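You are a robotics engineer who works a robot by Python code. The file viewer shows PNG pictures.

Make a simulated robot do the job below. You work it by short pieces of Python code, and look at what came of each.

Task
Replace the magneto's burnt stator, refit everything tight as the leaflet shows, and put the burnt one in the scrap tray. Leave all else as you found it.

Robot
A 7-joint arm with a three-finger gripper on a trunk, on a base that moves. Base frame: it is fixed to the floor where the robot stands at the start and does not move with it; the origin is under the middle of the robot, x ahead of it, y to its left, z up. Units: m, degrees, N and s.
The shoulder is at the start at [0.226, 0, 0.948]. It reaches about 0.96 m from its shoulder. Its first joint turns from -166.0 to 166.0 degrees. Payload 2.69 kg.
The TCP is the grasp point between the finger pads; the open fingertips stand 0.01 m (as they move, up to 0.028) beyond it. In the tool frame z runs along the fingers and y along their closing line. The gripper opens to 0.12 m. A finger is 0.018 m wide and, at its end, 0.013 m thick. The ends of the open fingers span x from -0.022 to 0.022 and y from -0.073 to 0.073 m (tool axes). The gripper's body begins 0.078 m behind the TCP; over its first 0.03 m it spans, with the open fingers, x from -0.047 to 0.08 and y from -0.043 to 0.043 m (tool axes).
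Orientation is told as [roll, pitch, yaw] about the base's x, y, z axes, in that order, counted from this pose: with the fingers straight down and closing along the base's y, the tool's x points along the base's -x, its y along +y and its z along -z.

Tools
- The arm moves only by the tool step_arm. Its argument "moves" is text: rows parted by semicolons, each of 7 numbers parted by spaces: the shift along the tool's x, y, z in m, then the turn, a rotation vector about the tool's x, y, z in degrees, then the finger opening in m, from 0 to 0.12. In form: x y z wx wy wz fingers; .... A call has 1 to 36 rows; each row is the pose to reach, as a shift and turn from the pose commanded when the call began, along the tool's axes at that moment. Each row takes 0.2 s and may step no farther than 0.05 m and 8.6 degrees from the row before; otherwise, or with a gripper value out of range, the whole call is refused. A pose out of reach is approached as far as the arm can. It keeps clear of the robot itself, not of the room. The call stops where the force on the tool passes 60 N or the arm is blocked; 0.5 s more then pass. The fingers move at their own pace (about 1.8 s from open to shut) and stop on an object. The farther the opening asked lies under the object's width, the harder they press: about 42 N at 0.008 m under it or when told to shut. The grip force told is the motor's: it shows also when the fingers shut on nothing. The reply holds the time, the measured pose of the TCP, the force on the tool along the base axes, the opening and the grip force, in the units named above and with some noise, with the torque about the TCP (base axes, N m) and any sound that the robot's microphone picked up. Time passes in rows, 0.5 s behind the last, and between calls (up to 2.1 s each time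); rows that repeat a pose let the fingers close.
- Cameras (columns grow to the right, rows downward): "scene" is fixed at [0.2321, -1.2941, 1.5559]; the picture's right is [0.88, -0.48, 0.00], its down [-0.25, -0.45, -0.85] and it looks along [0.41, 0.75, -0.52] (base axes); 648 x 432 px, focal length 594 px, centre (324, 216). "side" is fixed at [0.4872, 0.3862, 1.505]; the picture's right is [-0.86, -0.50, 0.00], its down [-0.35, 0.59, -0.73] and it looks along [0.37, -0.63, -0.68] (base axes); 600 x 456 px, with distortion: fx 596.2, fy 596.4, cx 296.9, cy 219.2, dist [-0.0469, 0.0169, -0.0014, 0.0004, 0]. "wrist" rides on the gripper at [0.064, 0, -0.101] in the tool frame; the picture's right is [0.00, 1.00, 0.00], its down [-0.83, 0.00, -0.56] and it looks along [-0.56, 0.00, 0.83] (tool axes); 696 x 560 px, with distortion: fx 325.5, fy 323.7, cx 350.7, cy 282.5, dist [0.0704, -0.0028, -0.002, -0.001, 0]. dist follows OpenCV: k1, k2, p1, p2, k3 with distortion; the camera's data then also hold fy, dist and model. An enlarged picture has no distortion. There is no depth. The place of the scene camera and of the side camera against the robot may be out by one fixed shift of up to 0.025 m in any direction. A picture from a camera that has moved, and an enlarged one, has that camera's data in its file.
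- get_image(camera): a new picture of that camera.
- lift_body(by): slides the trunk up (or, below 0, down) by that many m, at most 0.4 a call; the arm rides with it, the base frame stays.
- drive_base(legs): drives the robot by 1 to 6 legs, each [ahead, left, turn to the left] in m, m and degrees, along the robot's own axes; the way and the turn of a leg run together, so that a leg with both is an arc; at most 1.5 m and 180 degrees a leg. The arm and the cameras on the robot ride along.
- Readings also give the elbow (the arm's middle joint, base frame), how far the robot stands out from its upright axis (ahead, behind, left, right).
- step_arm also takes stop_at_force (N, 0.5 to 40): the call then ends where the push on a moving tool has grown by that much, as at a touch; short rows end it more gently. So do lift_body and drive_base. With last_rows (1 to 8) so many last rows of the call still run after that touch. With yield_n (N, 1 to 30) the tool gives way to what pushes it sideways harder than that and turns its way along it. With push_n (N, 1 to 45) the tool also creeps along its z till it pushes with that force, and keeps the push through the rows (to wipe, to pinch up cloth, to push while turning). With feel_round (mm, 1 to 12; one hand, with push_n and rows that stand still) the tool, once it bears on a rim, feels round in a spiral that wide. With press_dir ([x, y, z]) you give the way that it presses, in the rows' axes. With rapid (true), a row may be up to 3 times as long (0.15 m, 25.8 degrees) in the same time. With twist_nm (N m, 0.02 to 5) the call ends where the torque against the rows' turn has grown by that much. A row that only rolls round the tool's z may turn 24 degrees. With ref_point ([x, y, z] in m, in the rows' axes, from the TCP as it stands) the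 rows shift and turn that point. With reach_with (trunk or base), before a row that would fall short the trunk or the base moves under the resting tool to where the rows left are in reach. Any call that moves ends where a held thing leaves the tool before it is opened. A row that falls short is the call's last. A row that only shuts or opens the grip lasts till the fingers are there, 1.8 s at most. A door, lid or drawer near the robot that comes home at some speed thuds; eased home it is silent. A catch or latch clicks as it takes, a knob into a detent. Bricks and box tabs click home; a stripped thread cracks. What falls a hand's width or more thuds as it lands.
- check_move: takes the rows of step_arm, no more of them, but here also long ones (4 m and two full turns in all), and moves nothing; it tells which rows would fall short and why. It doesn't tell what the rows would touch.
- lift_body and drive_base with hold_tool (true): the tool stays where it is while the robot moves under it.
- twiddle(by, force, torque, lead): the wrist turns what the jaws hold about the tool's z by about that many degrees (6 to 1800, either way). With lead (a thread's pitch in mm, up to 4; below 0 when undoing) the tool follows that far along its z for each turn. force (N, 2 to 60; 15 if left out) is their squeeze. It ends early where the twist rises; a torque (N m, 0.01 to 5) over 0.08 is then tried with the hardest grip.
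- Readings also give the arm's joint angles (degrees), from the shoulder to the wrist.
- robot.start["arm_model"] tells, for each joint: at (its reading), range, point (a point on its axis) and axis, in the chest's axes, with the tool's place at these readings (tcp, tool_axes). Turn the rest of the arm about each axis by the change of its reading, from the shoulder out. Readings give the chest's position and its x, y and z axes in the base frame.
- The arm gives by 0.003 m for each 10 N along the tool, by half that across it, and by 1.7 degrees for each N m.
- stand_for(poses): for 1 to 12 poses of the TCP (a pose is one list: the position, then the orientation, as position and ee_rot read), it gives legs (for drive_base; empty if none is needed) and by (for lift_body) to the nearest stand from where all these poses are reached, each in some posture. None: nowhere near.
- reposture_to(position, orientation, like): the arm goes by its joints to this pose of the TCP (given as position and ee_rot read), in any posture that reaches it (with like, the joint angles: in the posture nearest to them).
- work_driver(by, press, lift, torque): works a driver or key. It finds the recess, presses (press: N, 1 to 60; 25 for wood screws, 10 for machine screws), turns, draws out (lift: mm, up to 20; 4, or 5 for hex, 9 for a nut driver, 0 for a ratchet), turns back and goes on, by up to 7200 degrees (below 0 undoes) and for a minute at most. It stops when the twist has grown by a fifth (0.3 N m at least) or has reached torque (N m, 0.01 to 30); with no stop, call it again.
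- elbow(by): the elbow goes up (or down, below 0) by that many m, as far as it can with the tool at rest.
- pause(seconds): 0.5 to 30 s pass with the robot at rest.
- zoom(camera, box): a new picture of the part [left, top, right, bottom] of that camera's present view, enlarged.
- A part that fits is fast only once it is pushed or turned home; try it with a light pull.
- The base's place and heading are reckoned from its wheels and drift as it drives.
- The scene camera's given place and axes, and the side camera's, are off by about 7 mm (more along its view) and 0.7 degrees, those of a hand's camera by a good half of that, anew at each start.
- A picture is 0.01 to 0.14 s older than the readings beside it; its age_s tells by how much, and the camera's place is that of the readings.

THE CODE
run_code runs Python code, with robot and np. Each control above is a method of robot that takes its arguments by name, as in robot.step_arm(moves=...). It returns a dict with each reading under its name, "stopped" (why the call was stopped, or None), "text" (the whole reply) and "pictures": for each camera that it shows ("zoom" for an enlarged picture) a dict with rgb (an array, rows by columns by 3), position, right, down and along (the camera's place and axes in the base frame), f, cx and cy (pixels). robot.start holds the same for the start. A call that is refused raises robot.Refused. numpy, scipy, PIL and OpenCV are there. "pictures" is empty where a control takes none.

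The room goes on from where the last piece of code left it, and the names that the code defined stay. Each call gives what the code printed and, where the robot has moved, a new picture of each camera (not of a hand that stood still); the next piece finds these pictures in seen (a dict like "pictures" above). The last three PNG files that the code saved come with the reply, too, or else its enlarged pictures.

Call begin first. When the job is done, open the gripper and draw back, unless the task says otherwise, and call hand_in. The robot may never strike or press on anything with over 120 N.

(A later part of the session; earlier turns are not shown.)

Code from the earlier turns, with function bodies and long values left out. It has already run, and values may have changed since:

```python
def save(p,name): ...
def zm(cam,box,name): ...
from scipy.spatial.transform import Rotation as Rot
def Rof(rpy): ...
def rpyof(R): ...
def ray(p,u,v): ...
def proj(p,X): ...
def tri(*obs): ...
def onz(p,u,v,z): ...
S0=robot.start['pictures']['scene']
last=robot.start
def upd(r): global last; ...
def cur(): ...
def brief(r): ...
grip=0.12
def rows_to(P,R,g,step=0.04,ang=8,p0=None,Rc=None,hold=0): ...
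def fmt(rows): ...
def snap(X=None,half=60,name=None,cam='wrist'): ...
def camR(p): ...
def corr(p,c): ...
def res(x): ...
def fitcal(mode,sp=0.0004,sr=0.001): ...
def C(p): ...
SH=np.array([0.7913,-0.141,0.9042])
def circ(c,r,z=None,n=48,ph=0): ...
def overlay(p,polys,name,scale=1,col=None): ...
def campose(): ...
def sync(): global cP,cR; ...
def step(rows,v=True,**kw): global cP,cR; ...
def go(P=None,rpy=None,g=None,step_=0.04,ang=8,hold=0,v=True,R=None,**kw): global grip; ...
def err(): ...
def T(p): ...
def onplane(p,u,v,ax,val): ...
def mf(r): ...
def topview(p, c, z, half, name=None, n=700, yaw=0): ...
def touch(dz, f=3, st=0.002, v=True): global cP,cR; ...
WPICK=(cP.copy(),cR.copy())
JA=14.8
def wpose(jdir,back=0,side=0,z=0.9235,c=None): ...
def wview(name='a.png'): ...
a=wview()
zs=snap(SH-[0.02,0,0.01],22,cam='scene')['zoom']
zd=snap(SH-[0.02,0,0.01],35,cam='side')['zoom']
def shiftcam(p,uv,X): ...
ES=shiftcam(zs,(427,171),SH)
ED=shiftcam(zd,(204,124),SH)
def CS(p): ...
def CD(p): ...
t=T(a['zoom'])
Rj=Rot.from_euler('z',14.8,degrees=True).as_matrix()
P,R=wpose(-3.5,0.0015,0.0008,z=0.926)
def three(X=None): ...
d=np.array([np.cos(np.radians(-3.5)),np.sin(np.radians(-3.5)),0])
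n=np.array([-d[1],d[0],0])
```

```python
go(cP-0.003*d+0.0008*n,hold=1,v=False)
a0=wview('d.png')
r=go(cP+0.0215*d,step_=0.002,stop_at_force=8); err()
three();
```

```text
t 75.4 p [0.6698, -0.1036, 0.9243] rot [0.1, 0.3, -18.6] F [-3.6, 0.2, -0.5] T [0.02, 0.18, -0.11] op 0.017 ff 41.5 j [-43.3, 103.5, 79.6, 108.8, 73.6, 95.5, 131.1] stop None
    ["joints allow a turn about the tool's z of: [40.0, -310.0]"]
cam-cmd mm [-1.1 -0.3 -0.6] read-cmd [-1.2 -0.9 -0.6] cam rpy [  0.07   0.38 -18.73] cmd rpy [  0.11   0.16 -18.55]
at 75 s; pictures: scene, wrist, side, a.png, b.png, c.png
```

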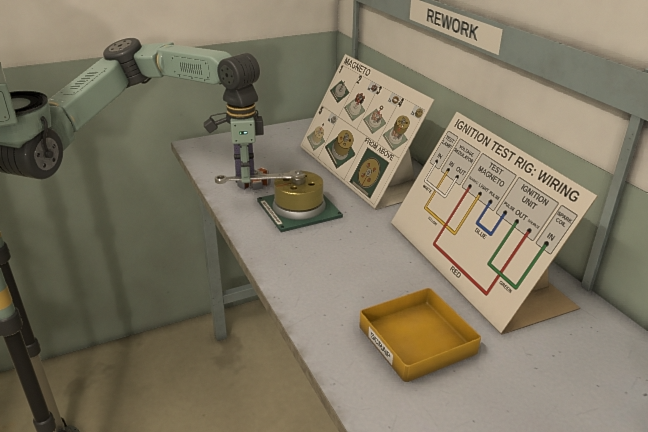

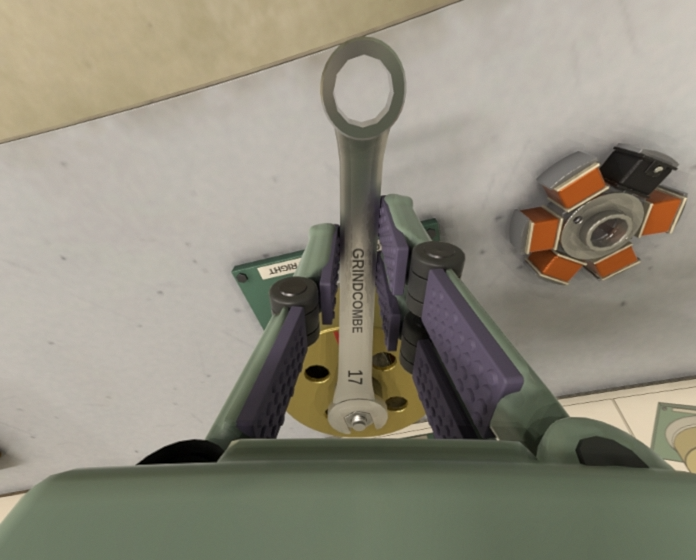

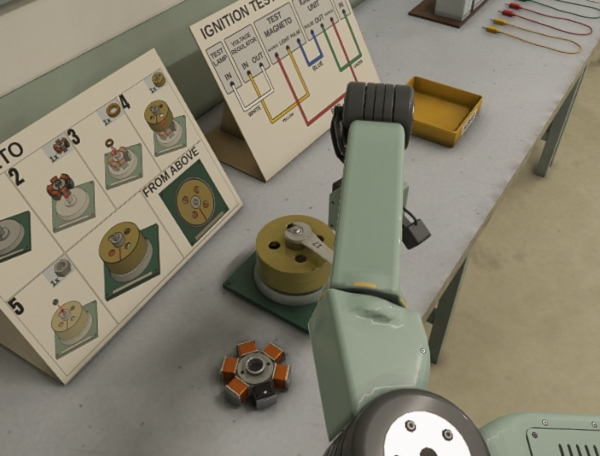

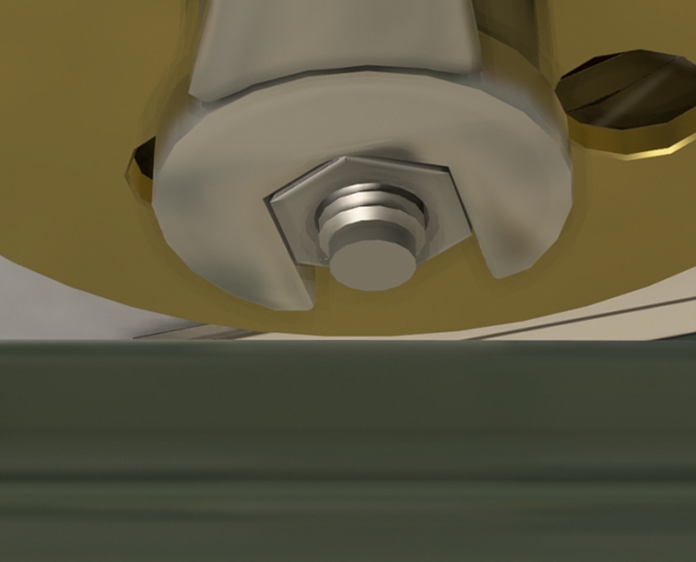

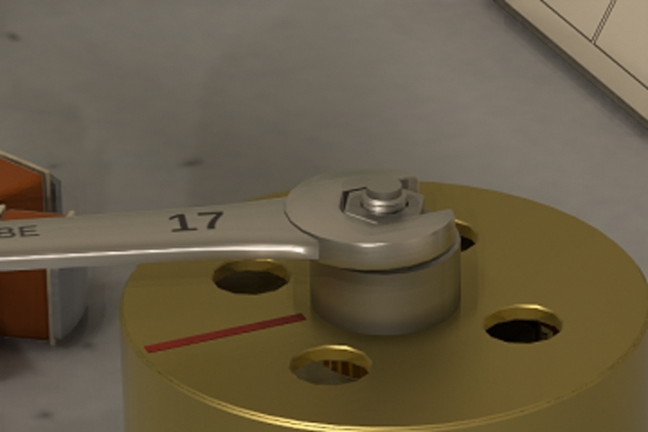

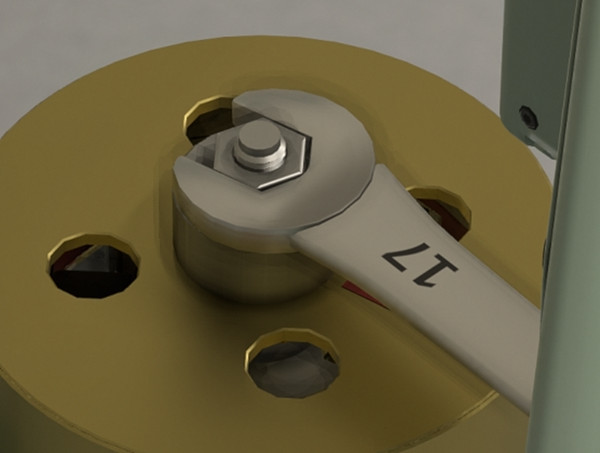

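```python
def nutM(r):
    F=mf(r); rr=np.array(r['position'])-SH
    return r['torque'][2]+rr[0]*F[1]-rr[1]*F[0]
def arc(deg,c=None,st=1.0,hold=1,dz=0,**kw):
    c=SH if c is None else c
    n=int(max(1,np.ceil(abs(deg)/st))); rows=[]
    for k in range(1,n+1):
        Rz=Rot.from_euler('z',deg*k/n,degrees=True).as_matrix()
        c3=np.array([c[0],c[1],cP[2]]); P=c3+Rz@(cP-c3)+[0,0,dz*k/n]
        rows.append(list(cR.T@(P-cP))+list(Rot.from_matrix(cR.T@Rz@cR).as_rotvec(degrees=True))+[grip])
    return step(rows+[rows[-1]]*hold,v=False,**kw)
go(cP-[0,0,0.0007],v=False)
tot=0
for k in range(10):
    r=arc(1.0); tot+=1
    print(tot,r['ee_rot'],r['position'],mf(r),r['torque'],'M %.2f'%nutM(r),r['opening'],r['stopped'])
    if r['stopped'] or np.linalg.norm(mf(r))>25: break
three();
```

```text
1 [0.1, 0.1, -17.5] [0.668, -0.1054, 0.924] [-3.9  1.  -0.2] [-0.03, -0.03, -0.12] M -0.10 0.017 None
2 [0.5, 0.0, -16.9] [0.6699, -0.1079, 0.9245] [-2.7  2.9 -1. ] [0.16, 0.05, -0.19] M -0.45 0.017 None
3 [0.6, 0.1, -16.5] [0.6698, -0.1084, 0.9247] [-3.2  5.2  0.3] [0.01, -0.03, -0.55] M -1.08 0.017 None
4 [0.6, 0.0, -16.0] [0.6686, -0.1085, 0.924] [-1.2  9.   0. ] [0.23, 0.06, -0.89] M -1.96 0.0175 None
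5 [0.6, 0.2, -15.0] [0.6675, -0.11, 0.9245] [-4.1  9.7 -0.1] [0.1, -0.07, -0.82] M -1.89 0.0175 None
6 [0.6, 0.0, -14.0] [0.6686, -0.1133, 0.9233] [-2.5 10.5 -0.6] [0.22, 0.04, -0.86] M -2.08 0.0175 None
7 [0.6, -0.1, -13.0] [0.6662, -0.1151, 0.9245] [-3.2  9.5 -0.1] [0.23, 0.07, -0.89] M -2.00 0.0175 None
8 [0.6, 0.2, -12.1] [0.6661, -0.1158, 0.9249] [-2.6 10.  -1.2] [0.1, -0.03, -0.85] M -2.04 0.0175 None
9 [0.8, -0.1, -10.9] [0.6659, -0.119, 0.9242] [-3.4 10.4  0.2] [0.06, 0.05, -0.71] M -1.94 0.0175 None
10 [0.8, 0.0, -9.7] [0.6657, -0.1221, 0.9236] [-3.4  9.6  0. ] [0.06, -0.12, -0.8] M -1.94 0.0175 None
at 81 s; pictures: scene, wrist, side, a.png, b.png, c.png
```

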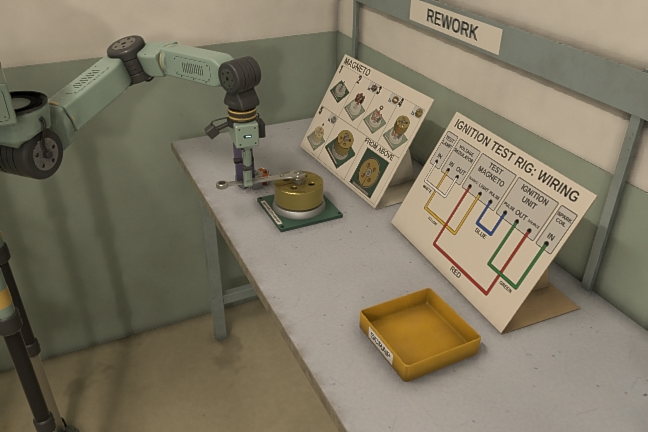

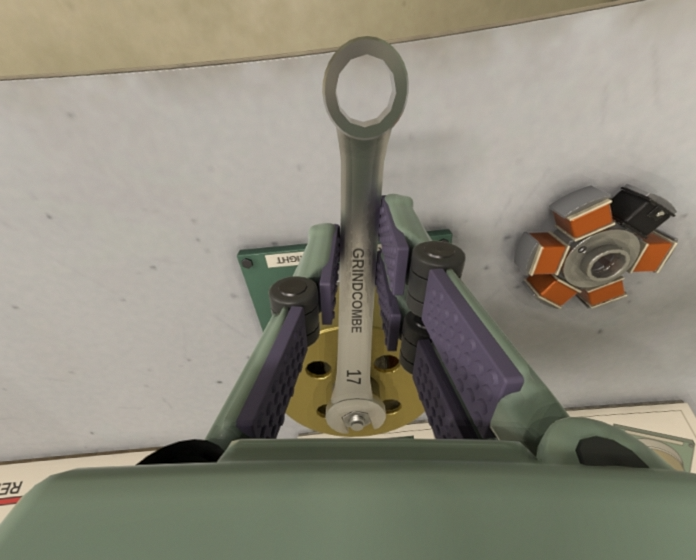

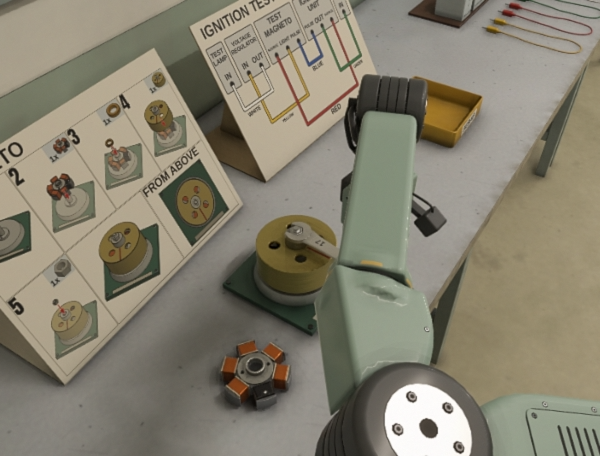

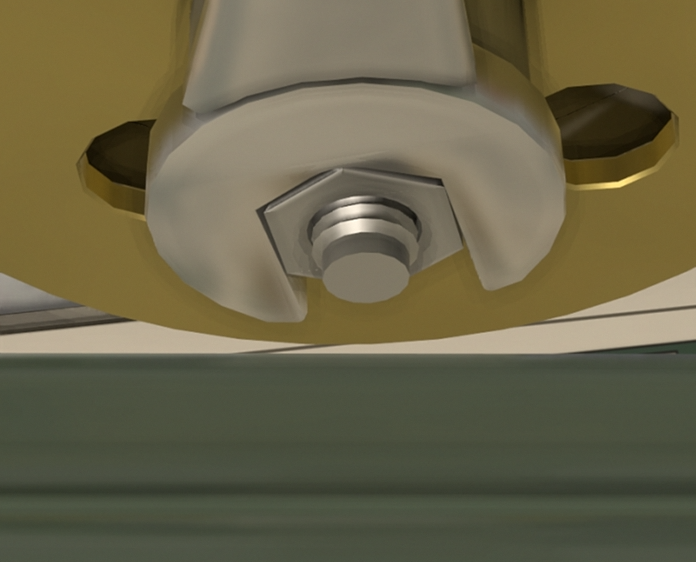

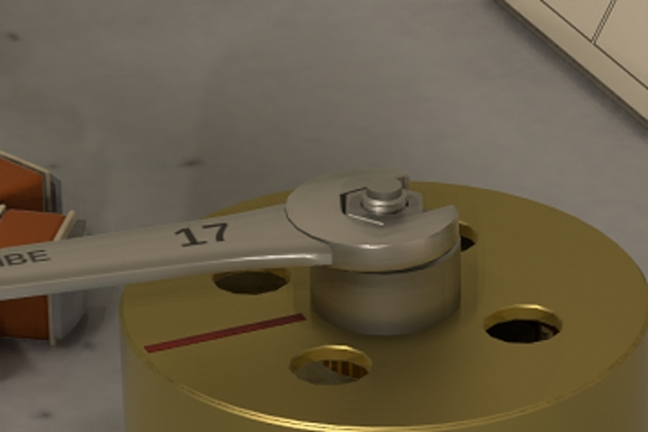

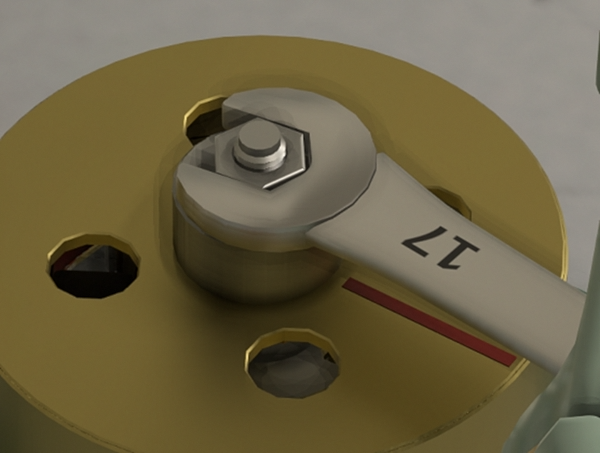

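```python
prof=[]
for k in range(18):
    r=arc(3.0,st=1.5,dz=0.0015*3/360); tot+=3
    prof.append((tot,nutM(r)))
    print(tot,r['ee_rot'],r['position'],mf(r),r['torque'],'M %.2f'%nutM(r),r['opening'],r['stopped'])
    if r['stopped'] or np.linalg.norm(mf(r))>25: break
three();
```

```text
13 [0.6, 0.0, -6.7] [0.6638, -0.1286, 0.9247] [-3.4  7.8 -2.3] [0.18, 0.15, -0.71] M -1.66 0.0175 None
16 [0.7, 0.0, -3.3] [0.6644, -0.1355, 0.9234] [-6.7  7.3 -1.1] [0.25, 0.05, -0.53] M -1.42 0.0175 None
19 [0.5, 0.2, -0.2] [0.6647, -0.1422, 0.9249] [-6.8  6.3 -0.4] [0.18, 0.1, -0.38] M -1.19 0.0175 None
22 [0.4, 0.1, 2.9] [0.6646, -0.1496, 0.9249] [-6.1  3.2 -0.7] [0.18, 0.17, -0.37] M -0.83 0.0175 None
25 [0.5, 0.1, 6.2] [0.665, -0.1582, 0.9251] [-7.1  1.5 -1.9] [0.02, 0.24, -0.22] M -0.53 0.017 None
28 [0.5, 0.1, 9.3] [0.665, -0.1646, 0.9235] [-5.5  0.8 -0.9] [0.06, 0.14, -0.1] M -0.33 0.017 None
31 [0.1, 0.1, 12.5] [0.6671, -0.1708, 0.9241] [-7.1 -1.2 -0.8] [0.03, 0.12, 0.06] M -0.00 0.017 None
34 [-0.1, 0.3, 15.5] [0.6699, -0.1785, 0.9237] [-5.9 -1.9 -0.2] [-0.02, 0.17, -0.02] M -0.01 0.017 None
37 [0.0, 0.1, 18.6] [0.671, -0.1846, 0.9237] [-5.6 -3.2 -1.2] [-0.01, 0.09, 0.04] M 0.18 0.017 None
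40 [-0.3, 0.1, 21.5] [0.6734, -0.1905, 0.9232] [-5.9 -3.2 -0.9] [-0.01, 0.08, -0.07] M 0.02 0.017 None
43 [-0.1, 0.1, 24.4] [0.6764, -0.1946, 0.9243] [-5.3 -3.6 -0.5] [-0.04, 0.13, -0.08] M 0.05 0.017 None
46 [0.3, 0.0, 27.5] [0.6787, -0.2031, 0.9243] [-5.6 -4.2  0. ] [0.0, 0.06, 0.0] M 0.13 0.017 None
49 [-0.1, 0.2, 30.4] [0.6836, -0.2093, 0.9257] [-6.4 -2.6 -0.5] [0.01, 0.1, 0.06] M -0.10 0.017 None
52 [-0.1, 0.2, 33.7] [0.6865, -0.2151, 0.9248] [-5.1 -3.  -1. ] [-0.01, 0.12, 0.04] M -0.02 0.017 None
55 [-0.2, 0.2, 36.6] [0.6906, -0.2206, 0.9235] [-4.4 -2.3 -0.9] [-0.02, 0.06, 0.03] M -0.09 0.017 None
58 [0.1, 0.2, 39.6] [0.6938, -0.2243, 0.9252] [-5.3 -3.   0.5] [0.04, 0.06, 0.14] M -0.01 0.017 None
61 [0.0, 0.0, 42.5] [0.7006, -0.2304, 0.9233] [-2.9 -2.7 -1.2] [-0.08, 0.12, -0.01] M -0.02 0.017 None
64 [0.0, 0.1, 45.5] [0.7039, -0.2346, 0.9251] [-2.8 -3.4 -0.3] [-0.1, 0.11, -0.04] M -0.00 0.017 None
at 94 s; pictures: scene, wrist, side, a.png, b.png, c.png
```

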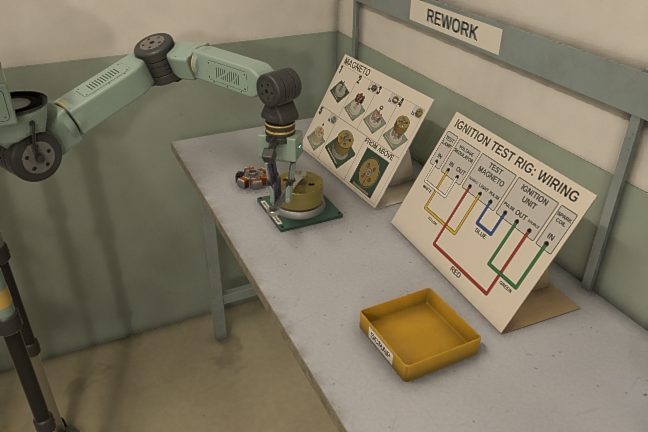

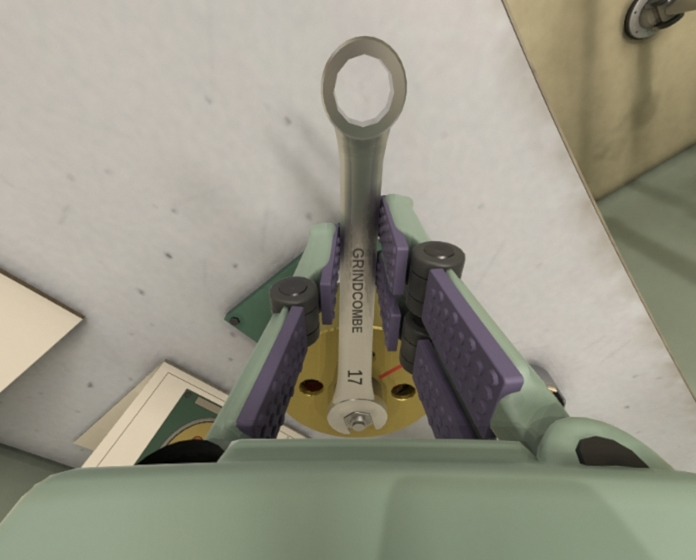

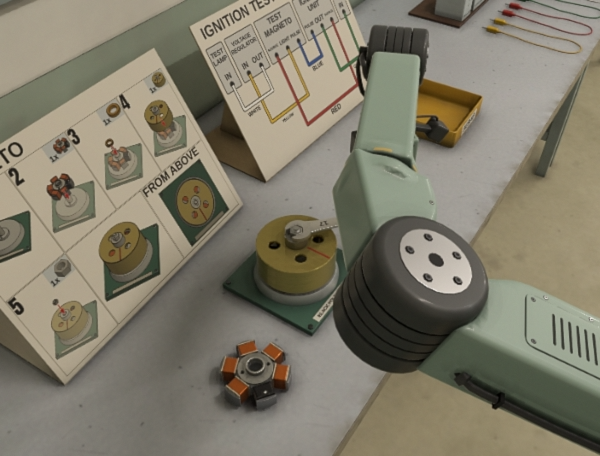

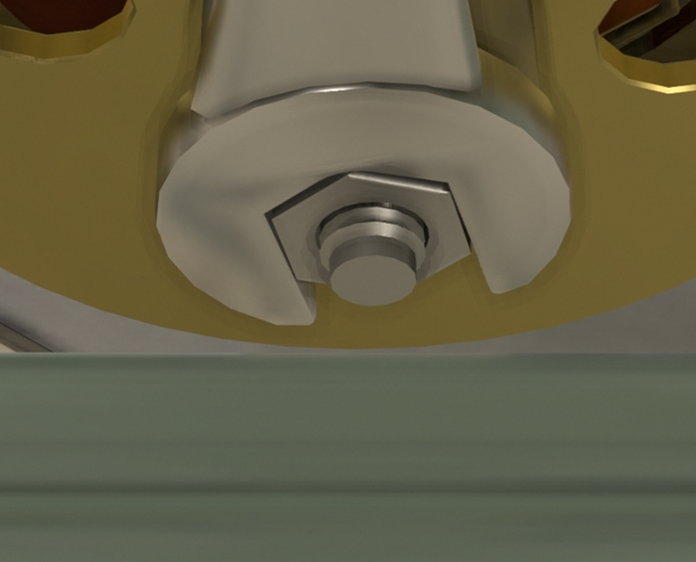

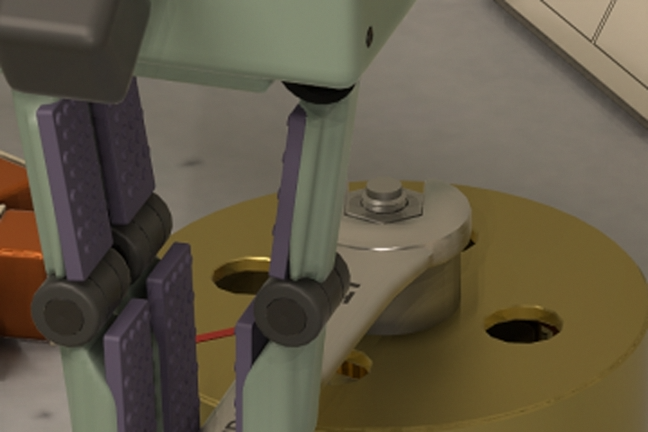

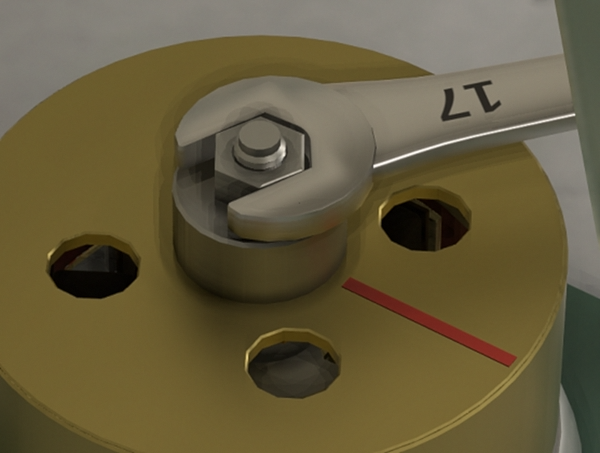

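```python
jd=np.radians(rpyof(cR)[2]+JA); d=np.array([np.cos(jd),np.sin(jd),0])
r=go(cP-0.028*d,step_=0.004,stop_at_force=10)
go([cP[0],cP[1],0.95],v=False)
a=snap(SH,25,'a.png',cam='side')
go([0.68,-0.05,0.95],[0,0,0],v=False)
go([WPICK[0][0],WPICK[0][1],0.90],R=WPICK[1],step_=0.03)
go([WPICK[0][0],WPICK[0][1],0.838],R=WPICK[1],step_=0.02,hold=1); err()
```

```text
t 96.0 p [0.692, -0.2579, 0.9227] rot [0.2, -0.1, 45.8] F [0.0, 0.0, -0.2] T [-0.04, 0.06, 0.01] op 0.017 ff 41.6 j [-19.1, 110.0, 89.8, 92.5, 70.0, 89.6, 60.9] stop None
    ["joints allow a turn about the tool's z of: [110.0, -240.0]"]
t 100.7 p [0.7347, 0.1896, 0.8991] rot [0.1, -0.2, -16.4] F [0.4, -0.3, -2.0] T [0.02, 0.05, 0.0] op 0.017 ff 42.1 j [-66.4, 95.6, 80.0, 91.9, 84.2, 99.6, 170.1] stop None
    ["joints allow a turn about the tool's z of: [0.0, -350.0]"]
t 101.8 p [0.7363, 0.1877, 0.8368] rot [0.2, -0.2, -16.4] F [-0.2, 0.5, -2.2] T [0.01, 0.05, 0.0] op 0.017 ff 41.3 j [-67.1, 91.2, 84.8, 93.9, 88.8, 94.9, 169.6] stop None
    ["joints allow a turn about the tool's z of: [0.0, -340.0]"]
cam-cmd mm [ 0.9 -0.1 -1.8] read-cmd [ 1.3 -0.9 -1.2] cam rpy [  0.25  -0.21 -16.48] cmd rpy [  0.    0.  -16.8]
at 102 s; pictures: scene, wrist, side, a.png
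```

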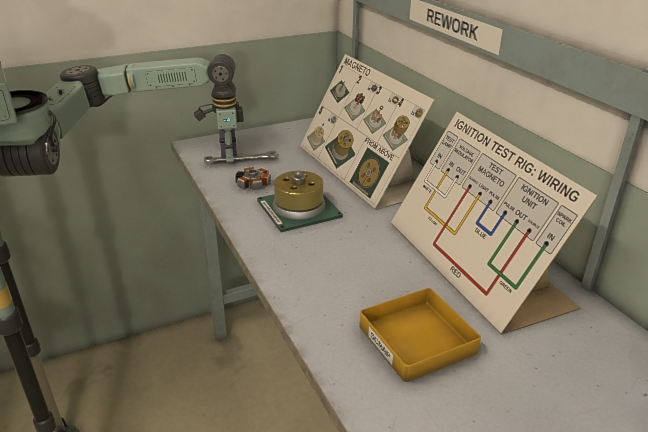

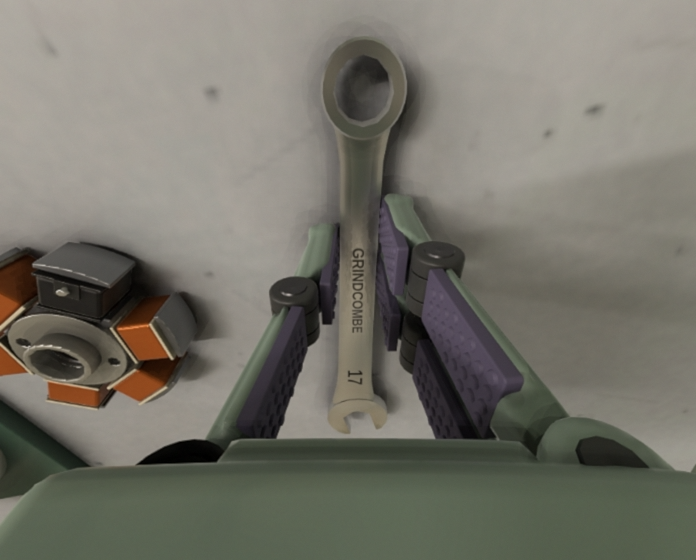

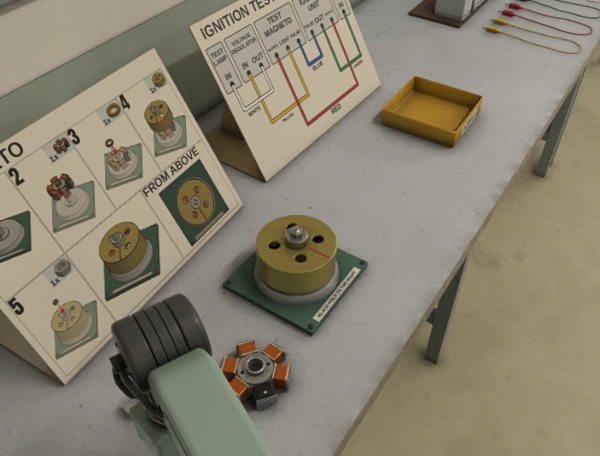

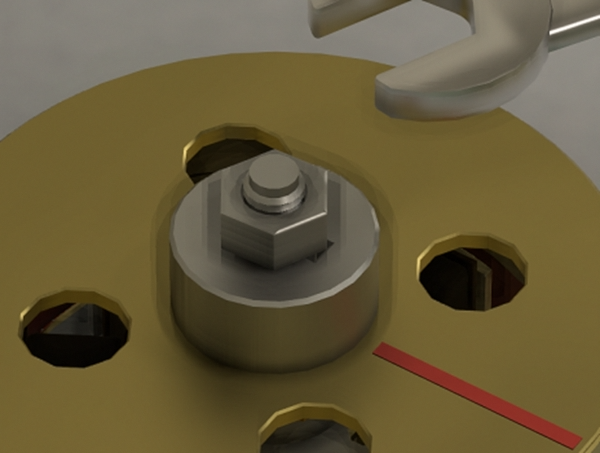

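```python
touch(0.014,f=3,st=0.0015)
go(g=0.034,hold=1,v=False)
go(cP+[0,0,0.03],step_=0.015,v=False)
a=snap(name='b.png')
go([0.75,0.1,0.96],[0,0,0],v=False)
go([SH[0],SH[1],0.95],[0,0,-3.5],g=0.026,v=False)
go([SH[0],SH[1],0.936],hold=2); err()
a=snap(SH,55,'a.png')
```

```text
touch [0.735  0.1886 0.8284] [0.735, 0.1895, 0.8286] [0.1, 1.5, -0.1] [0.06, 0.13, -0.02]
t 109.5 p [0.7911, -0.1414, 0.9351] rot [0.2, -0.1, -3.4] F [1.0, -0.2, -0.7] T [0.01, 0.05, -0.01] op 0.0254 ff 0.1 j [-26.7, 103.9, 85.3, 79.1, 77.3, 97.1, 129.6] stop None
    ['mean force: [0.34, -0.14, -0.33]', "joints allow a turn about the tool's z of: [40.0, -310.0]"]
cam-cmd mm [0.7 1.1 1. ] read-cmd [-0.2 -0.4 -0.9] cam rpy [ 0.14 -0.09 -3.39] cmd rpy [ 0.   0.  -3.5]
at 110 s; pictures: scene, wrist, side, b.png, a.png
```

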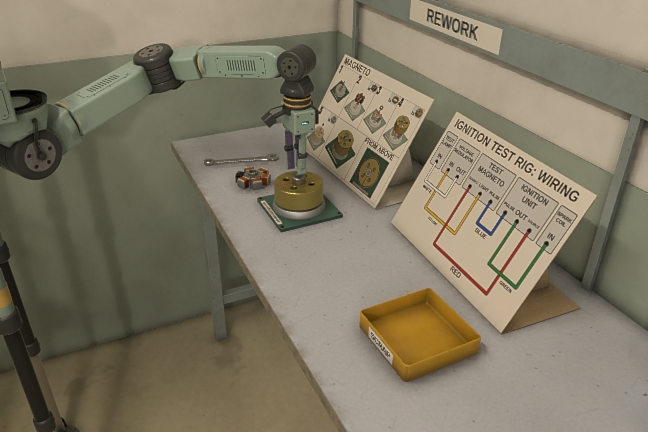

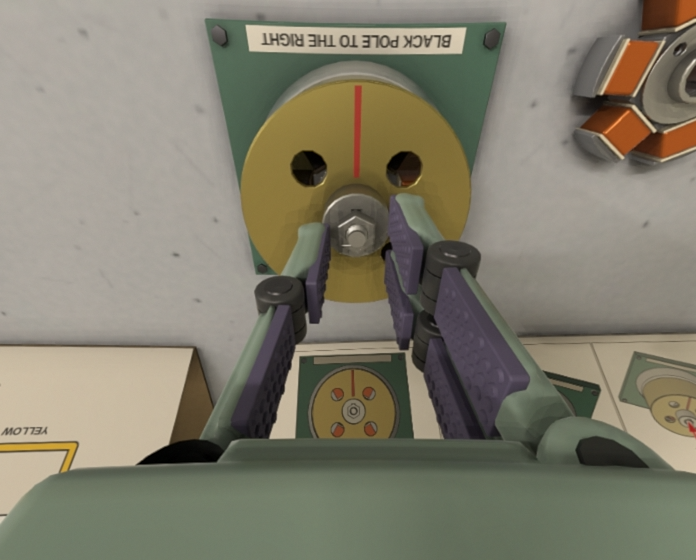

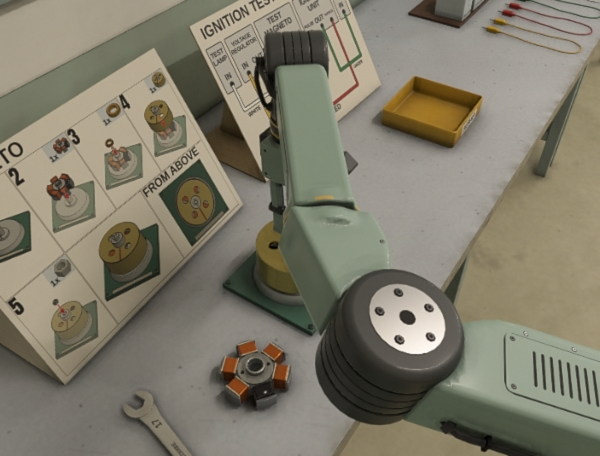

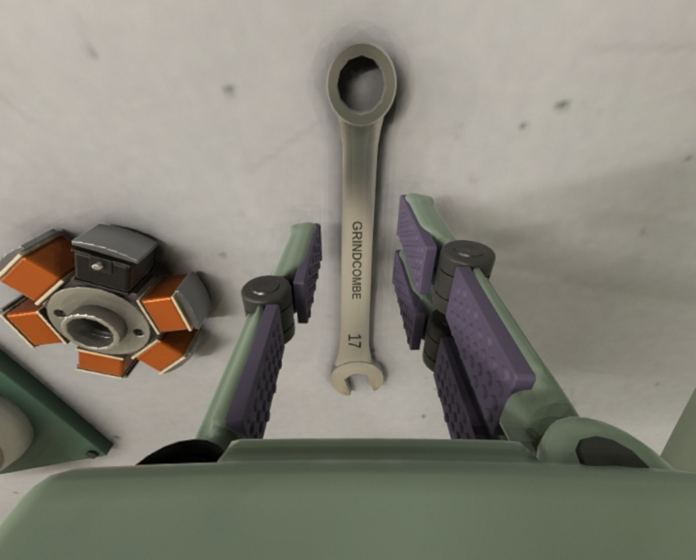

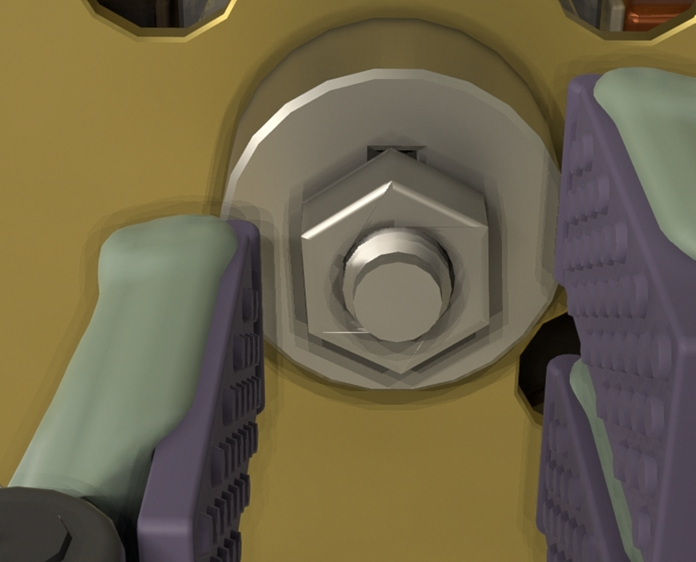

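```python
t=T(a['zoom']); s_=onplane(t,398,301,2,0.936-0.9042); print(s_, cP+cR@s_)
for uv in [(392,182),(302,237),(488,227),(309,333),(489,322),(401,373)]:
    q=onplane(t,*uv,2,0.936-0.9002)-s_; print(q,np.degrees(np.arctan2(q[1],-q[0]))-3.5)
AX=np.array([SH[0],SH[1]])+(cR@s_)[:2]*0.7
print(AX)
go([*AX,0.9235],[0,0,-1.5],step_=0.005,hold=1)
r=go(g=0.012,hold=2)
def roll(deg,dz=0,st=20,hold=0,v=True,**kw):
    # deg>0: anticlockwise from above; dz>0: up
    n=int(max(1,np.ceil(abs(deg)/st)))
    rows=[[0,0,-dz*k/n,0,0,-deg*k/n,grip] for k in range(1,n+1)]
    return step(rows+[rows[-1]]*hold,v=v,**kw)
for k in range(4): r=roll(60,0.0015/6,st=15,hold=1)
a=snap(SH,55,'a.png');snap(SH,20,'b.png',cam='scene');
```

```text
[ 0.0003 -0.0004  0.0318] [ 0.791  -0.1413  0.9042]
[ 0.0097 -0.0006  0.004 ] -179.7780549427588
[ 0.0044 -0.0087  0.004 ] -120.25894165582415
[0.0055 0.0081 0.004 ] 120.51140273527515
[-0.0053 -0.0082  0.004 ] -60.53416902487583
[-0.0041  0.0086  0.004 ] 61.30560500194875
[-0.0095  0.0005  0.004 ] -0.40731648626617734
[ 0.7911 -0.1412]
t 110.4 p [0.7923, -0.1417, 0.9235] rot [0.2, 0.0, -1.5] F [-0.2, 0.7, 0.1] T [0.03, -0.02, 0.0] op 0.0254 ff 0.0 j [-26.9, 103.1, 86.1, 79.9, 78.0, 96.1, 127.4] stop None
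    ["joints allow a turn about the tool's z of: [40.0, -300.0]"]
t 111.6 p [0.792, -0.142, 0.9244] rot [0.2, -0.1, -1.2] F [-2.0, -2.8, -0.2] T [0.02, 0.02, 0.05] op 0.0172 ff 24.1 j [-26.9, 103.0, 86.1, 79.9, 77.9, 96.1, 127.1] stop None
    ['mean force: [-0.36, -0.93, -0.23]', "joints allow a turn about the tool's z of: [40.0, -300.0]"]
t 112.8 p [0.7919, -0.1418, 0.9246] rot [0.1, -0.1, 58.7] F [0.0, -1.7, 0.3] T [0.0, -0.02, -0.02] op 0.0172 ff 24.0 j [-27.0, 106.9, 90.5, 79.7, 73.2, 92.5, 68.3] stop None
    ["joints allow a turn about the tool's z of: [100.0, -240.0]"]
t 114.0 p [0.7917, -0.142, 0.9249] rot [-0.2, -0.2, 118.9] F [0.9, -0.7, -0.1] T [-0.07, 0.04, -0.03] op 0.0172 ff 24.6 j [-26.7, 110.7, 95.1, 79.8, 68.8, 89.0, 9.2] stop None
    ["joints allow a turn about the tool's z of: [160.0, -180.0]"]
t 115.4 p [0.7905, -0.1418, 0.9241] rot [-0.1, 0.0, 179.0] F [-3.3, -1.5, 0.1] T [-0.01, -0.02, -0.02] op 0.0172 ff 24.2 j [-26.9, 110.4, 94.6, 79.8, 69.1, 89.3, -50.9] stop None
    ["joints allow a turn about the tool's z of: [220.0, -120.0]"]
t 116.6 p [0.7907, -0.1419, 0.9244] rot [0.1, -0.2, -120.9] F [0.1, -2.9, -0.5] T [0.01, -0.01, -0.01] op 0.0172 ff 24.8 j [-26.9, 110.7, 94.9, 79.8, 68.6, 88.9, -110.7] stop None
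    ["joints allow a turn about the tool's z of: [280.0, -60.0]"]
at 117 s; pictures: scene, wrist, side, a.png, b.png
```

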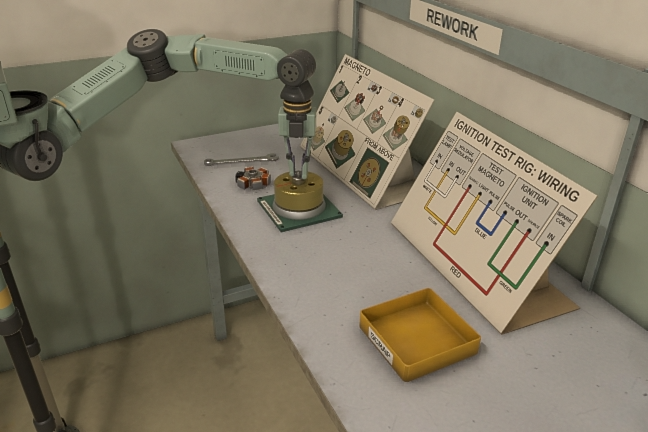

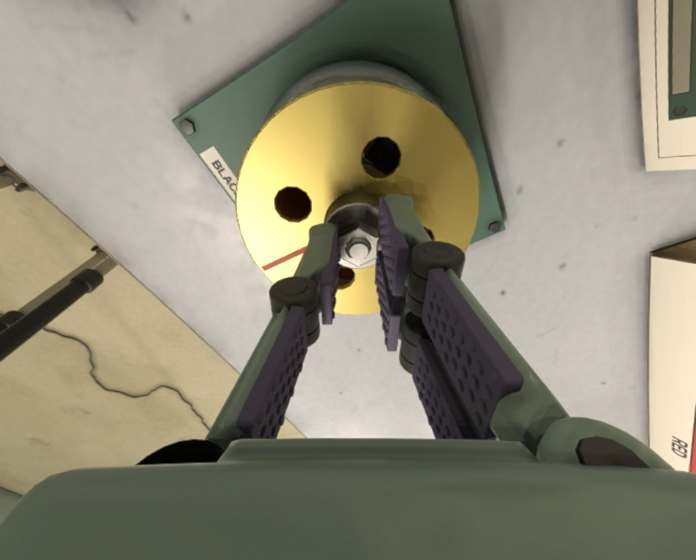

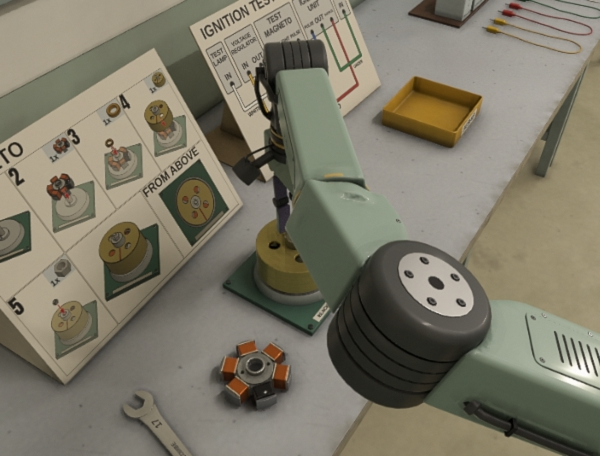

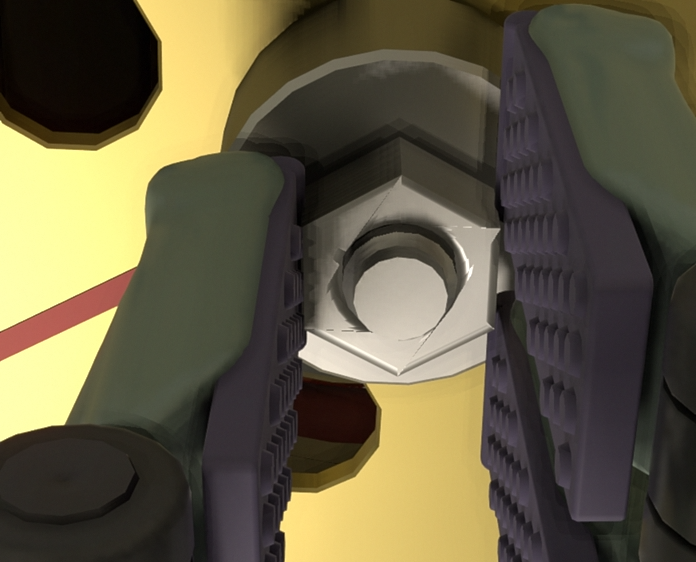

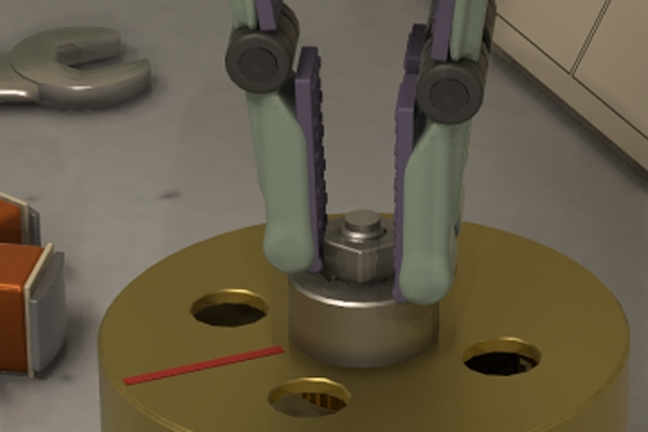

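```python
nutturn=240; PITCH=0.0015
def undo_stroke(gopen,gclose,deg=240,pitch=0.0015,pull=0.002):
    go(g=gopen,v=False)
    roll(-deg,0,st=24,v=False)
    go(g=gclose,hold=1,v=False); op=last['opening']
    r=roll(deg,pitch*deg/360,st=20,hold=2,v=False,twist_nm=0.3); f0=mf(r); tq=r['torque']; st=r['stopped']
    r=go(cP+[0,0,pull],hold=2,v=False); f1=mf(r)
    free=f1[2]>-1.5
    print('z %.4f'%cP[2],'op',op,r['opening'],'F',f0,f1,'T',tq,st,'FREE' if free else '')
    if not free: go(cP-[0,0,pull],v=False)
    return free
for k in range(3):
    fr=undo_stroke(0.026,0.012); nutturn+=240
    if fr: break
a=snap(SH,55,'a.png');snap(SH,20,'b.png',cam='scene');
```

```text
z 0.9275 op 0.017 0.017 F [-1.24 -2.25  0.54] [-1.96 -2.36 -4.27] T [0.02, 0.01, -0.04] None 
z 0.9285 op 0.0172 0.0172 F [-1.41 -2.4  -0.08] [-2.18 -2.56 -3.98] T [-0.03, 0.02, 0.0] None 
z 0.9295 op 0.017 0.017 F [-2.19 -1.64 -0.35] [-2.94 -1.65 -2.  ] T [-0.11, 0.02, 0.0] None
at 141 s; pictures: scene, wrist, side, a.png, b.png
```

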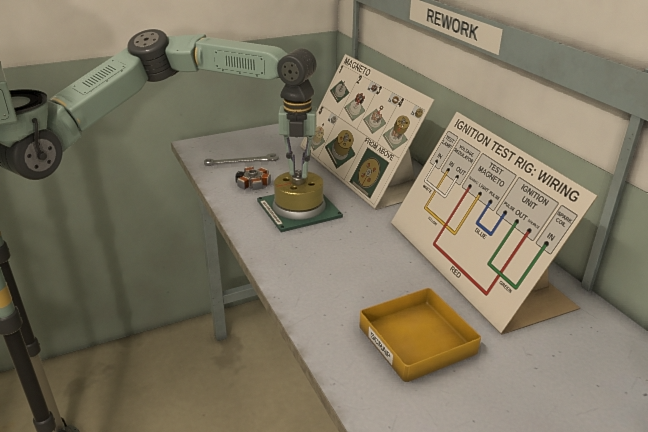

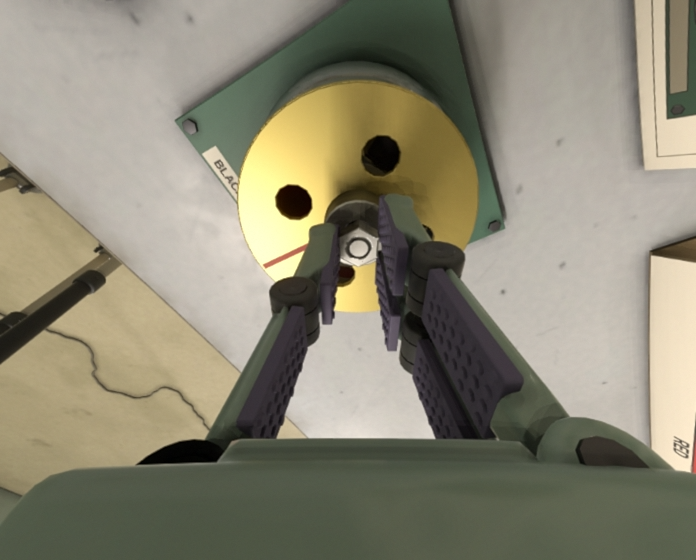

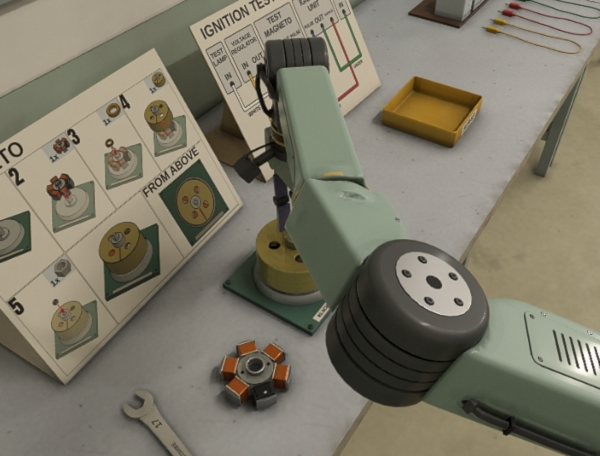

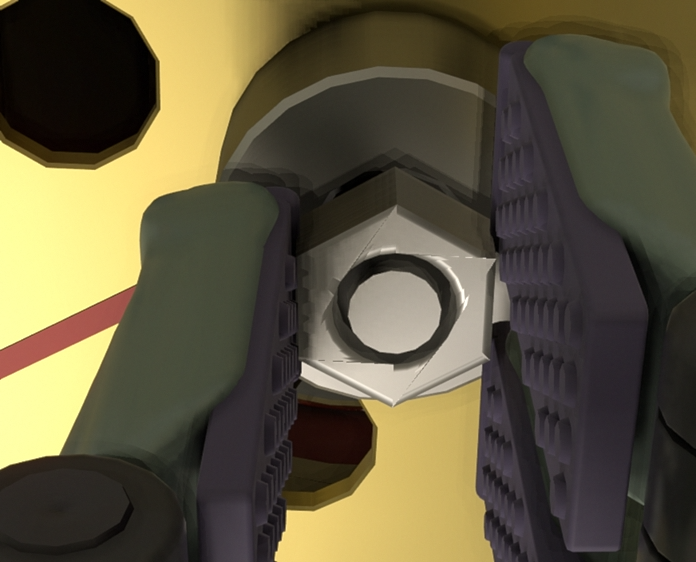

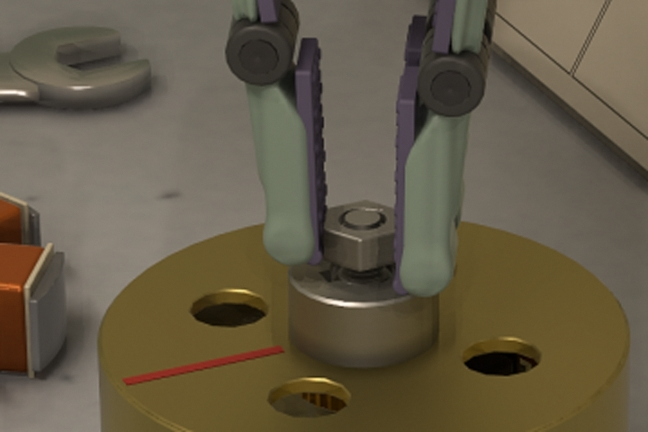

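```python
for k in range(9):
    fr=undo_stroke(0.026,0.011,pull=0.003); nutturn+=240
    if fr: break
print(nutturn)
a=snap(SH,55,'a.png');snap(SH,20,'b.png',cam='scene');
```

```text
z 0.9315 op 0.0173 0.0173 F [-0.17 -1.57 -0.12] [-0.01 -0.48 -0.15] T [-0.03, -0.01, -0.01] None FREE
1200
at 149 s; pictures: scene, wrist, side, a.png, b.png
```

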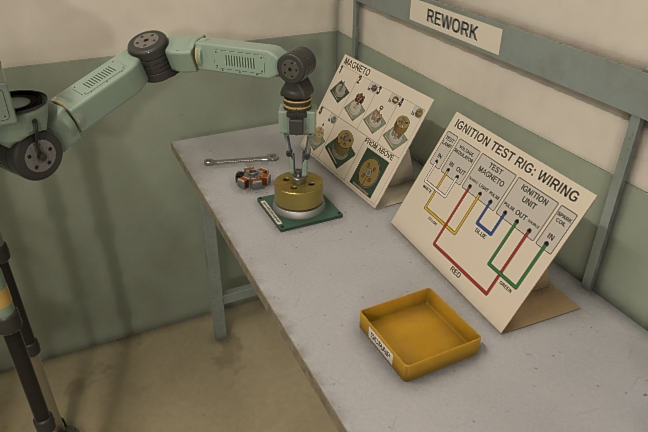

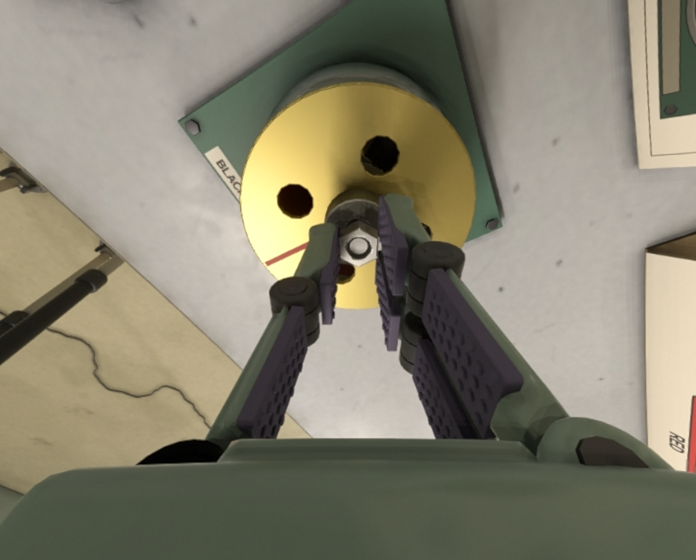

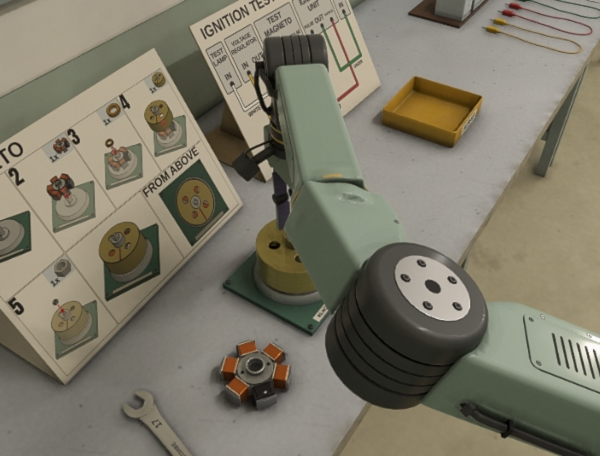

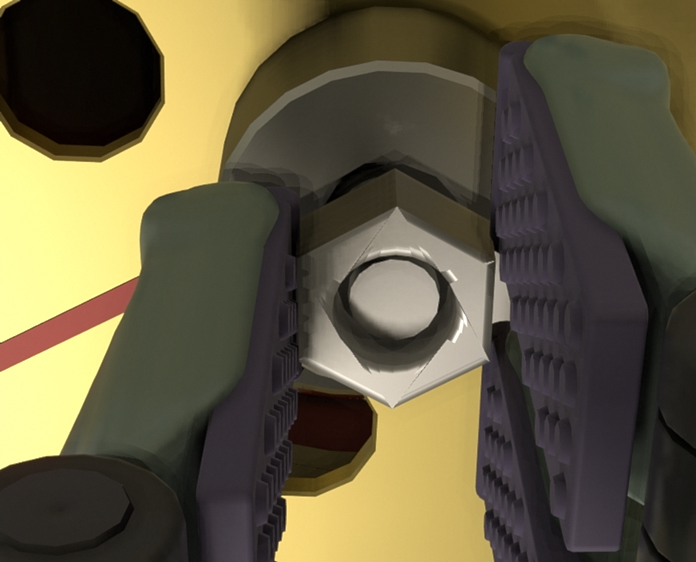

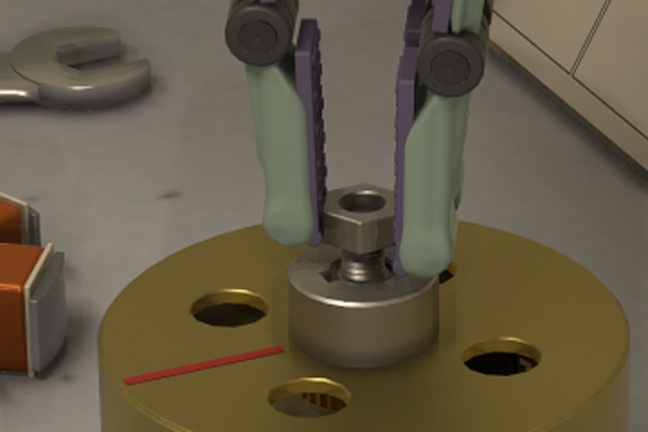

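```python
r=go(cP+[0,0,0.015],step_=0.003,stop_at_force=4)
go(cP+[0,0,0.02],v=False)
roll(-240,st=20,v=False)
snap(SH,22,'b.png',cam='side')
go([0.68,-0.30,0.96],[0,0,0],hold=2)
a=snap(); topview(C(a['full']),[0.78,-0.30],0.80,0.2,'a.png',n=801)
print(onz(S0,240,268,0.80),onz(S0,340,428,0.80),onz(S0,172,143,0.80))
```

```text
t 150.1 p [0.7916, -0.1417, 0.9457] rot [0.0, -0.2, -121.5] F [-0.5, -0.4, -0.1] T [0.02, 0.02, -0.01] op 0.0173 ff 24.1 j [-26.6, 110.9, 92.3, 78.2, 69.0, 92.1, -110.2] stop None
    ["joints allow a turn about the tool's z of: [280.0, -60.0]"]
t 155.1 p [0.6813, -0.3005, 0.9606] rot [0.2, -0.3, 0.0] F [0.3, -0.4, 0.5] T [0.01, 0.01, 0.04] op 0.0173 ff 24.9 j [-11.6, 103.8, 79.7, 87.2, 76.7, 100.8, 101.9] stop None
    ['mean force: [-0.6, -0.68, -0.18]', "joints allow a turn about the tool's z of: [70.0, -280.0]"]
[ 0.5723 -0.3069  0.8   ] [ 0.5503 -0.7697  0.8   ] [0.6337 0.3974 0.8   ]
at 155 s; pictures: scene, wrist, side, b.png, a.png
```

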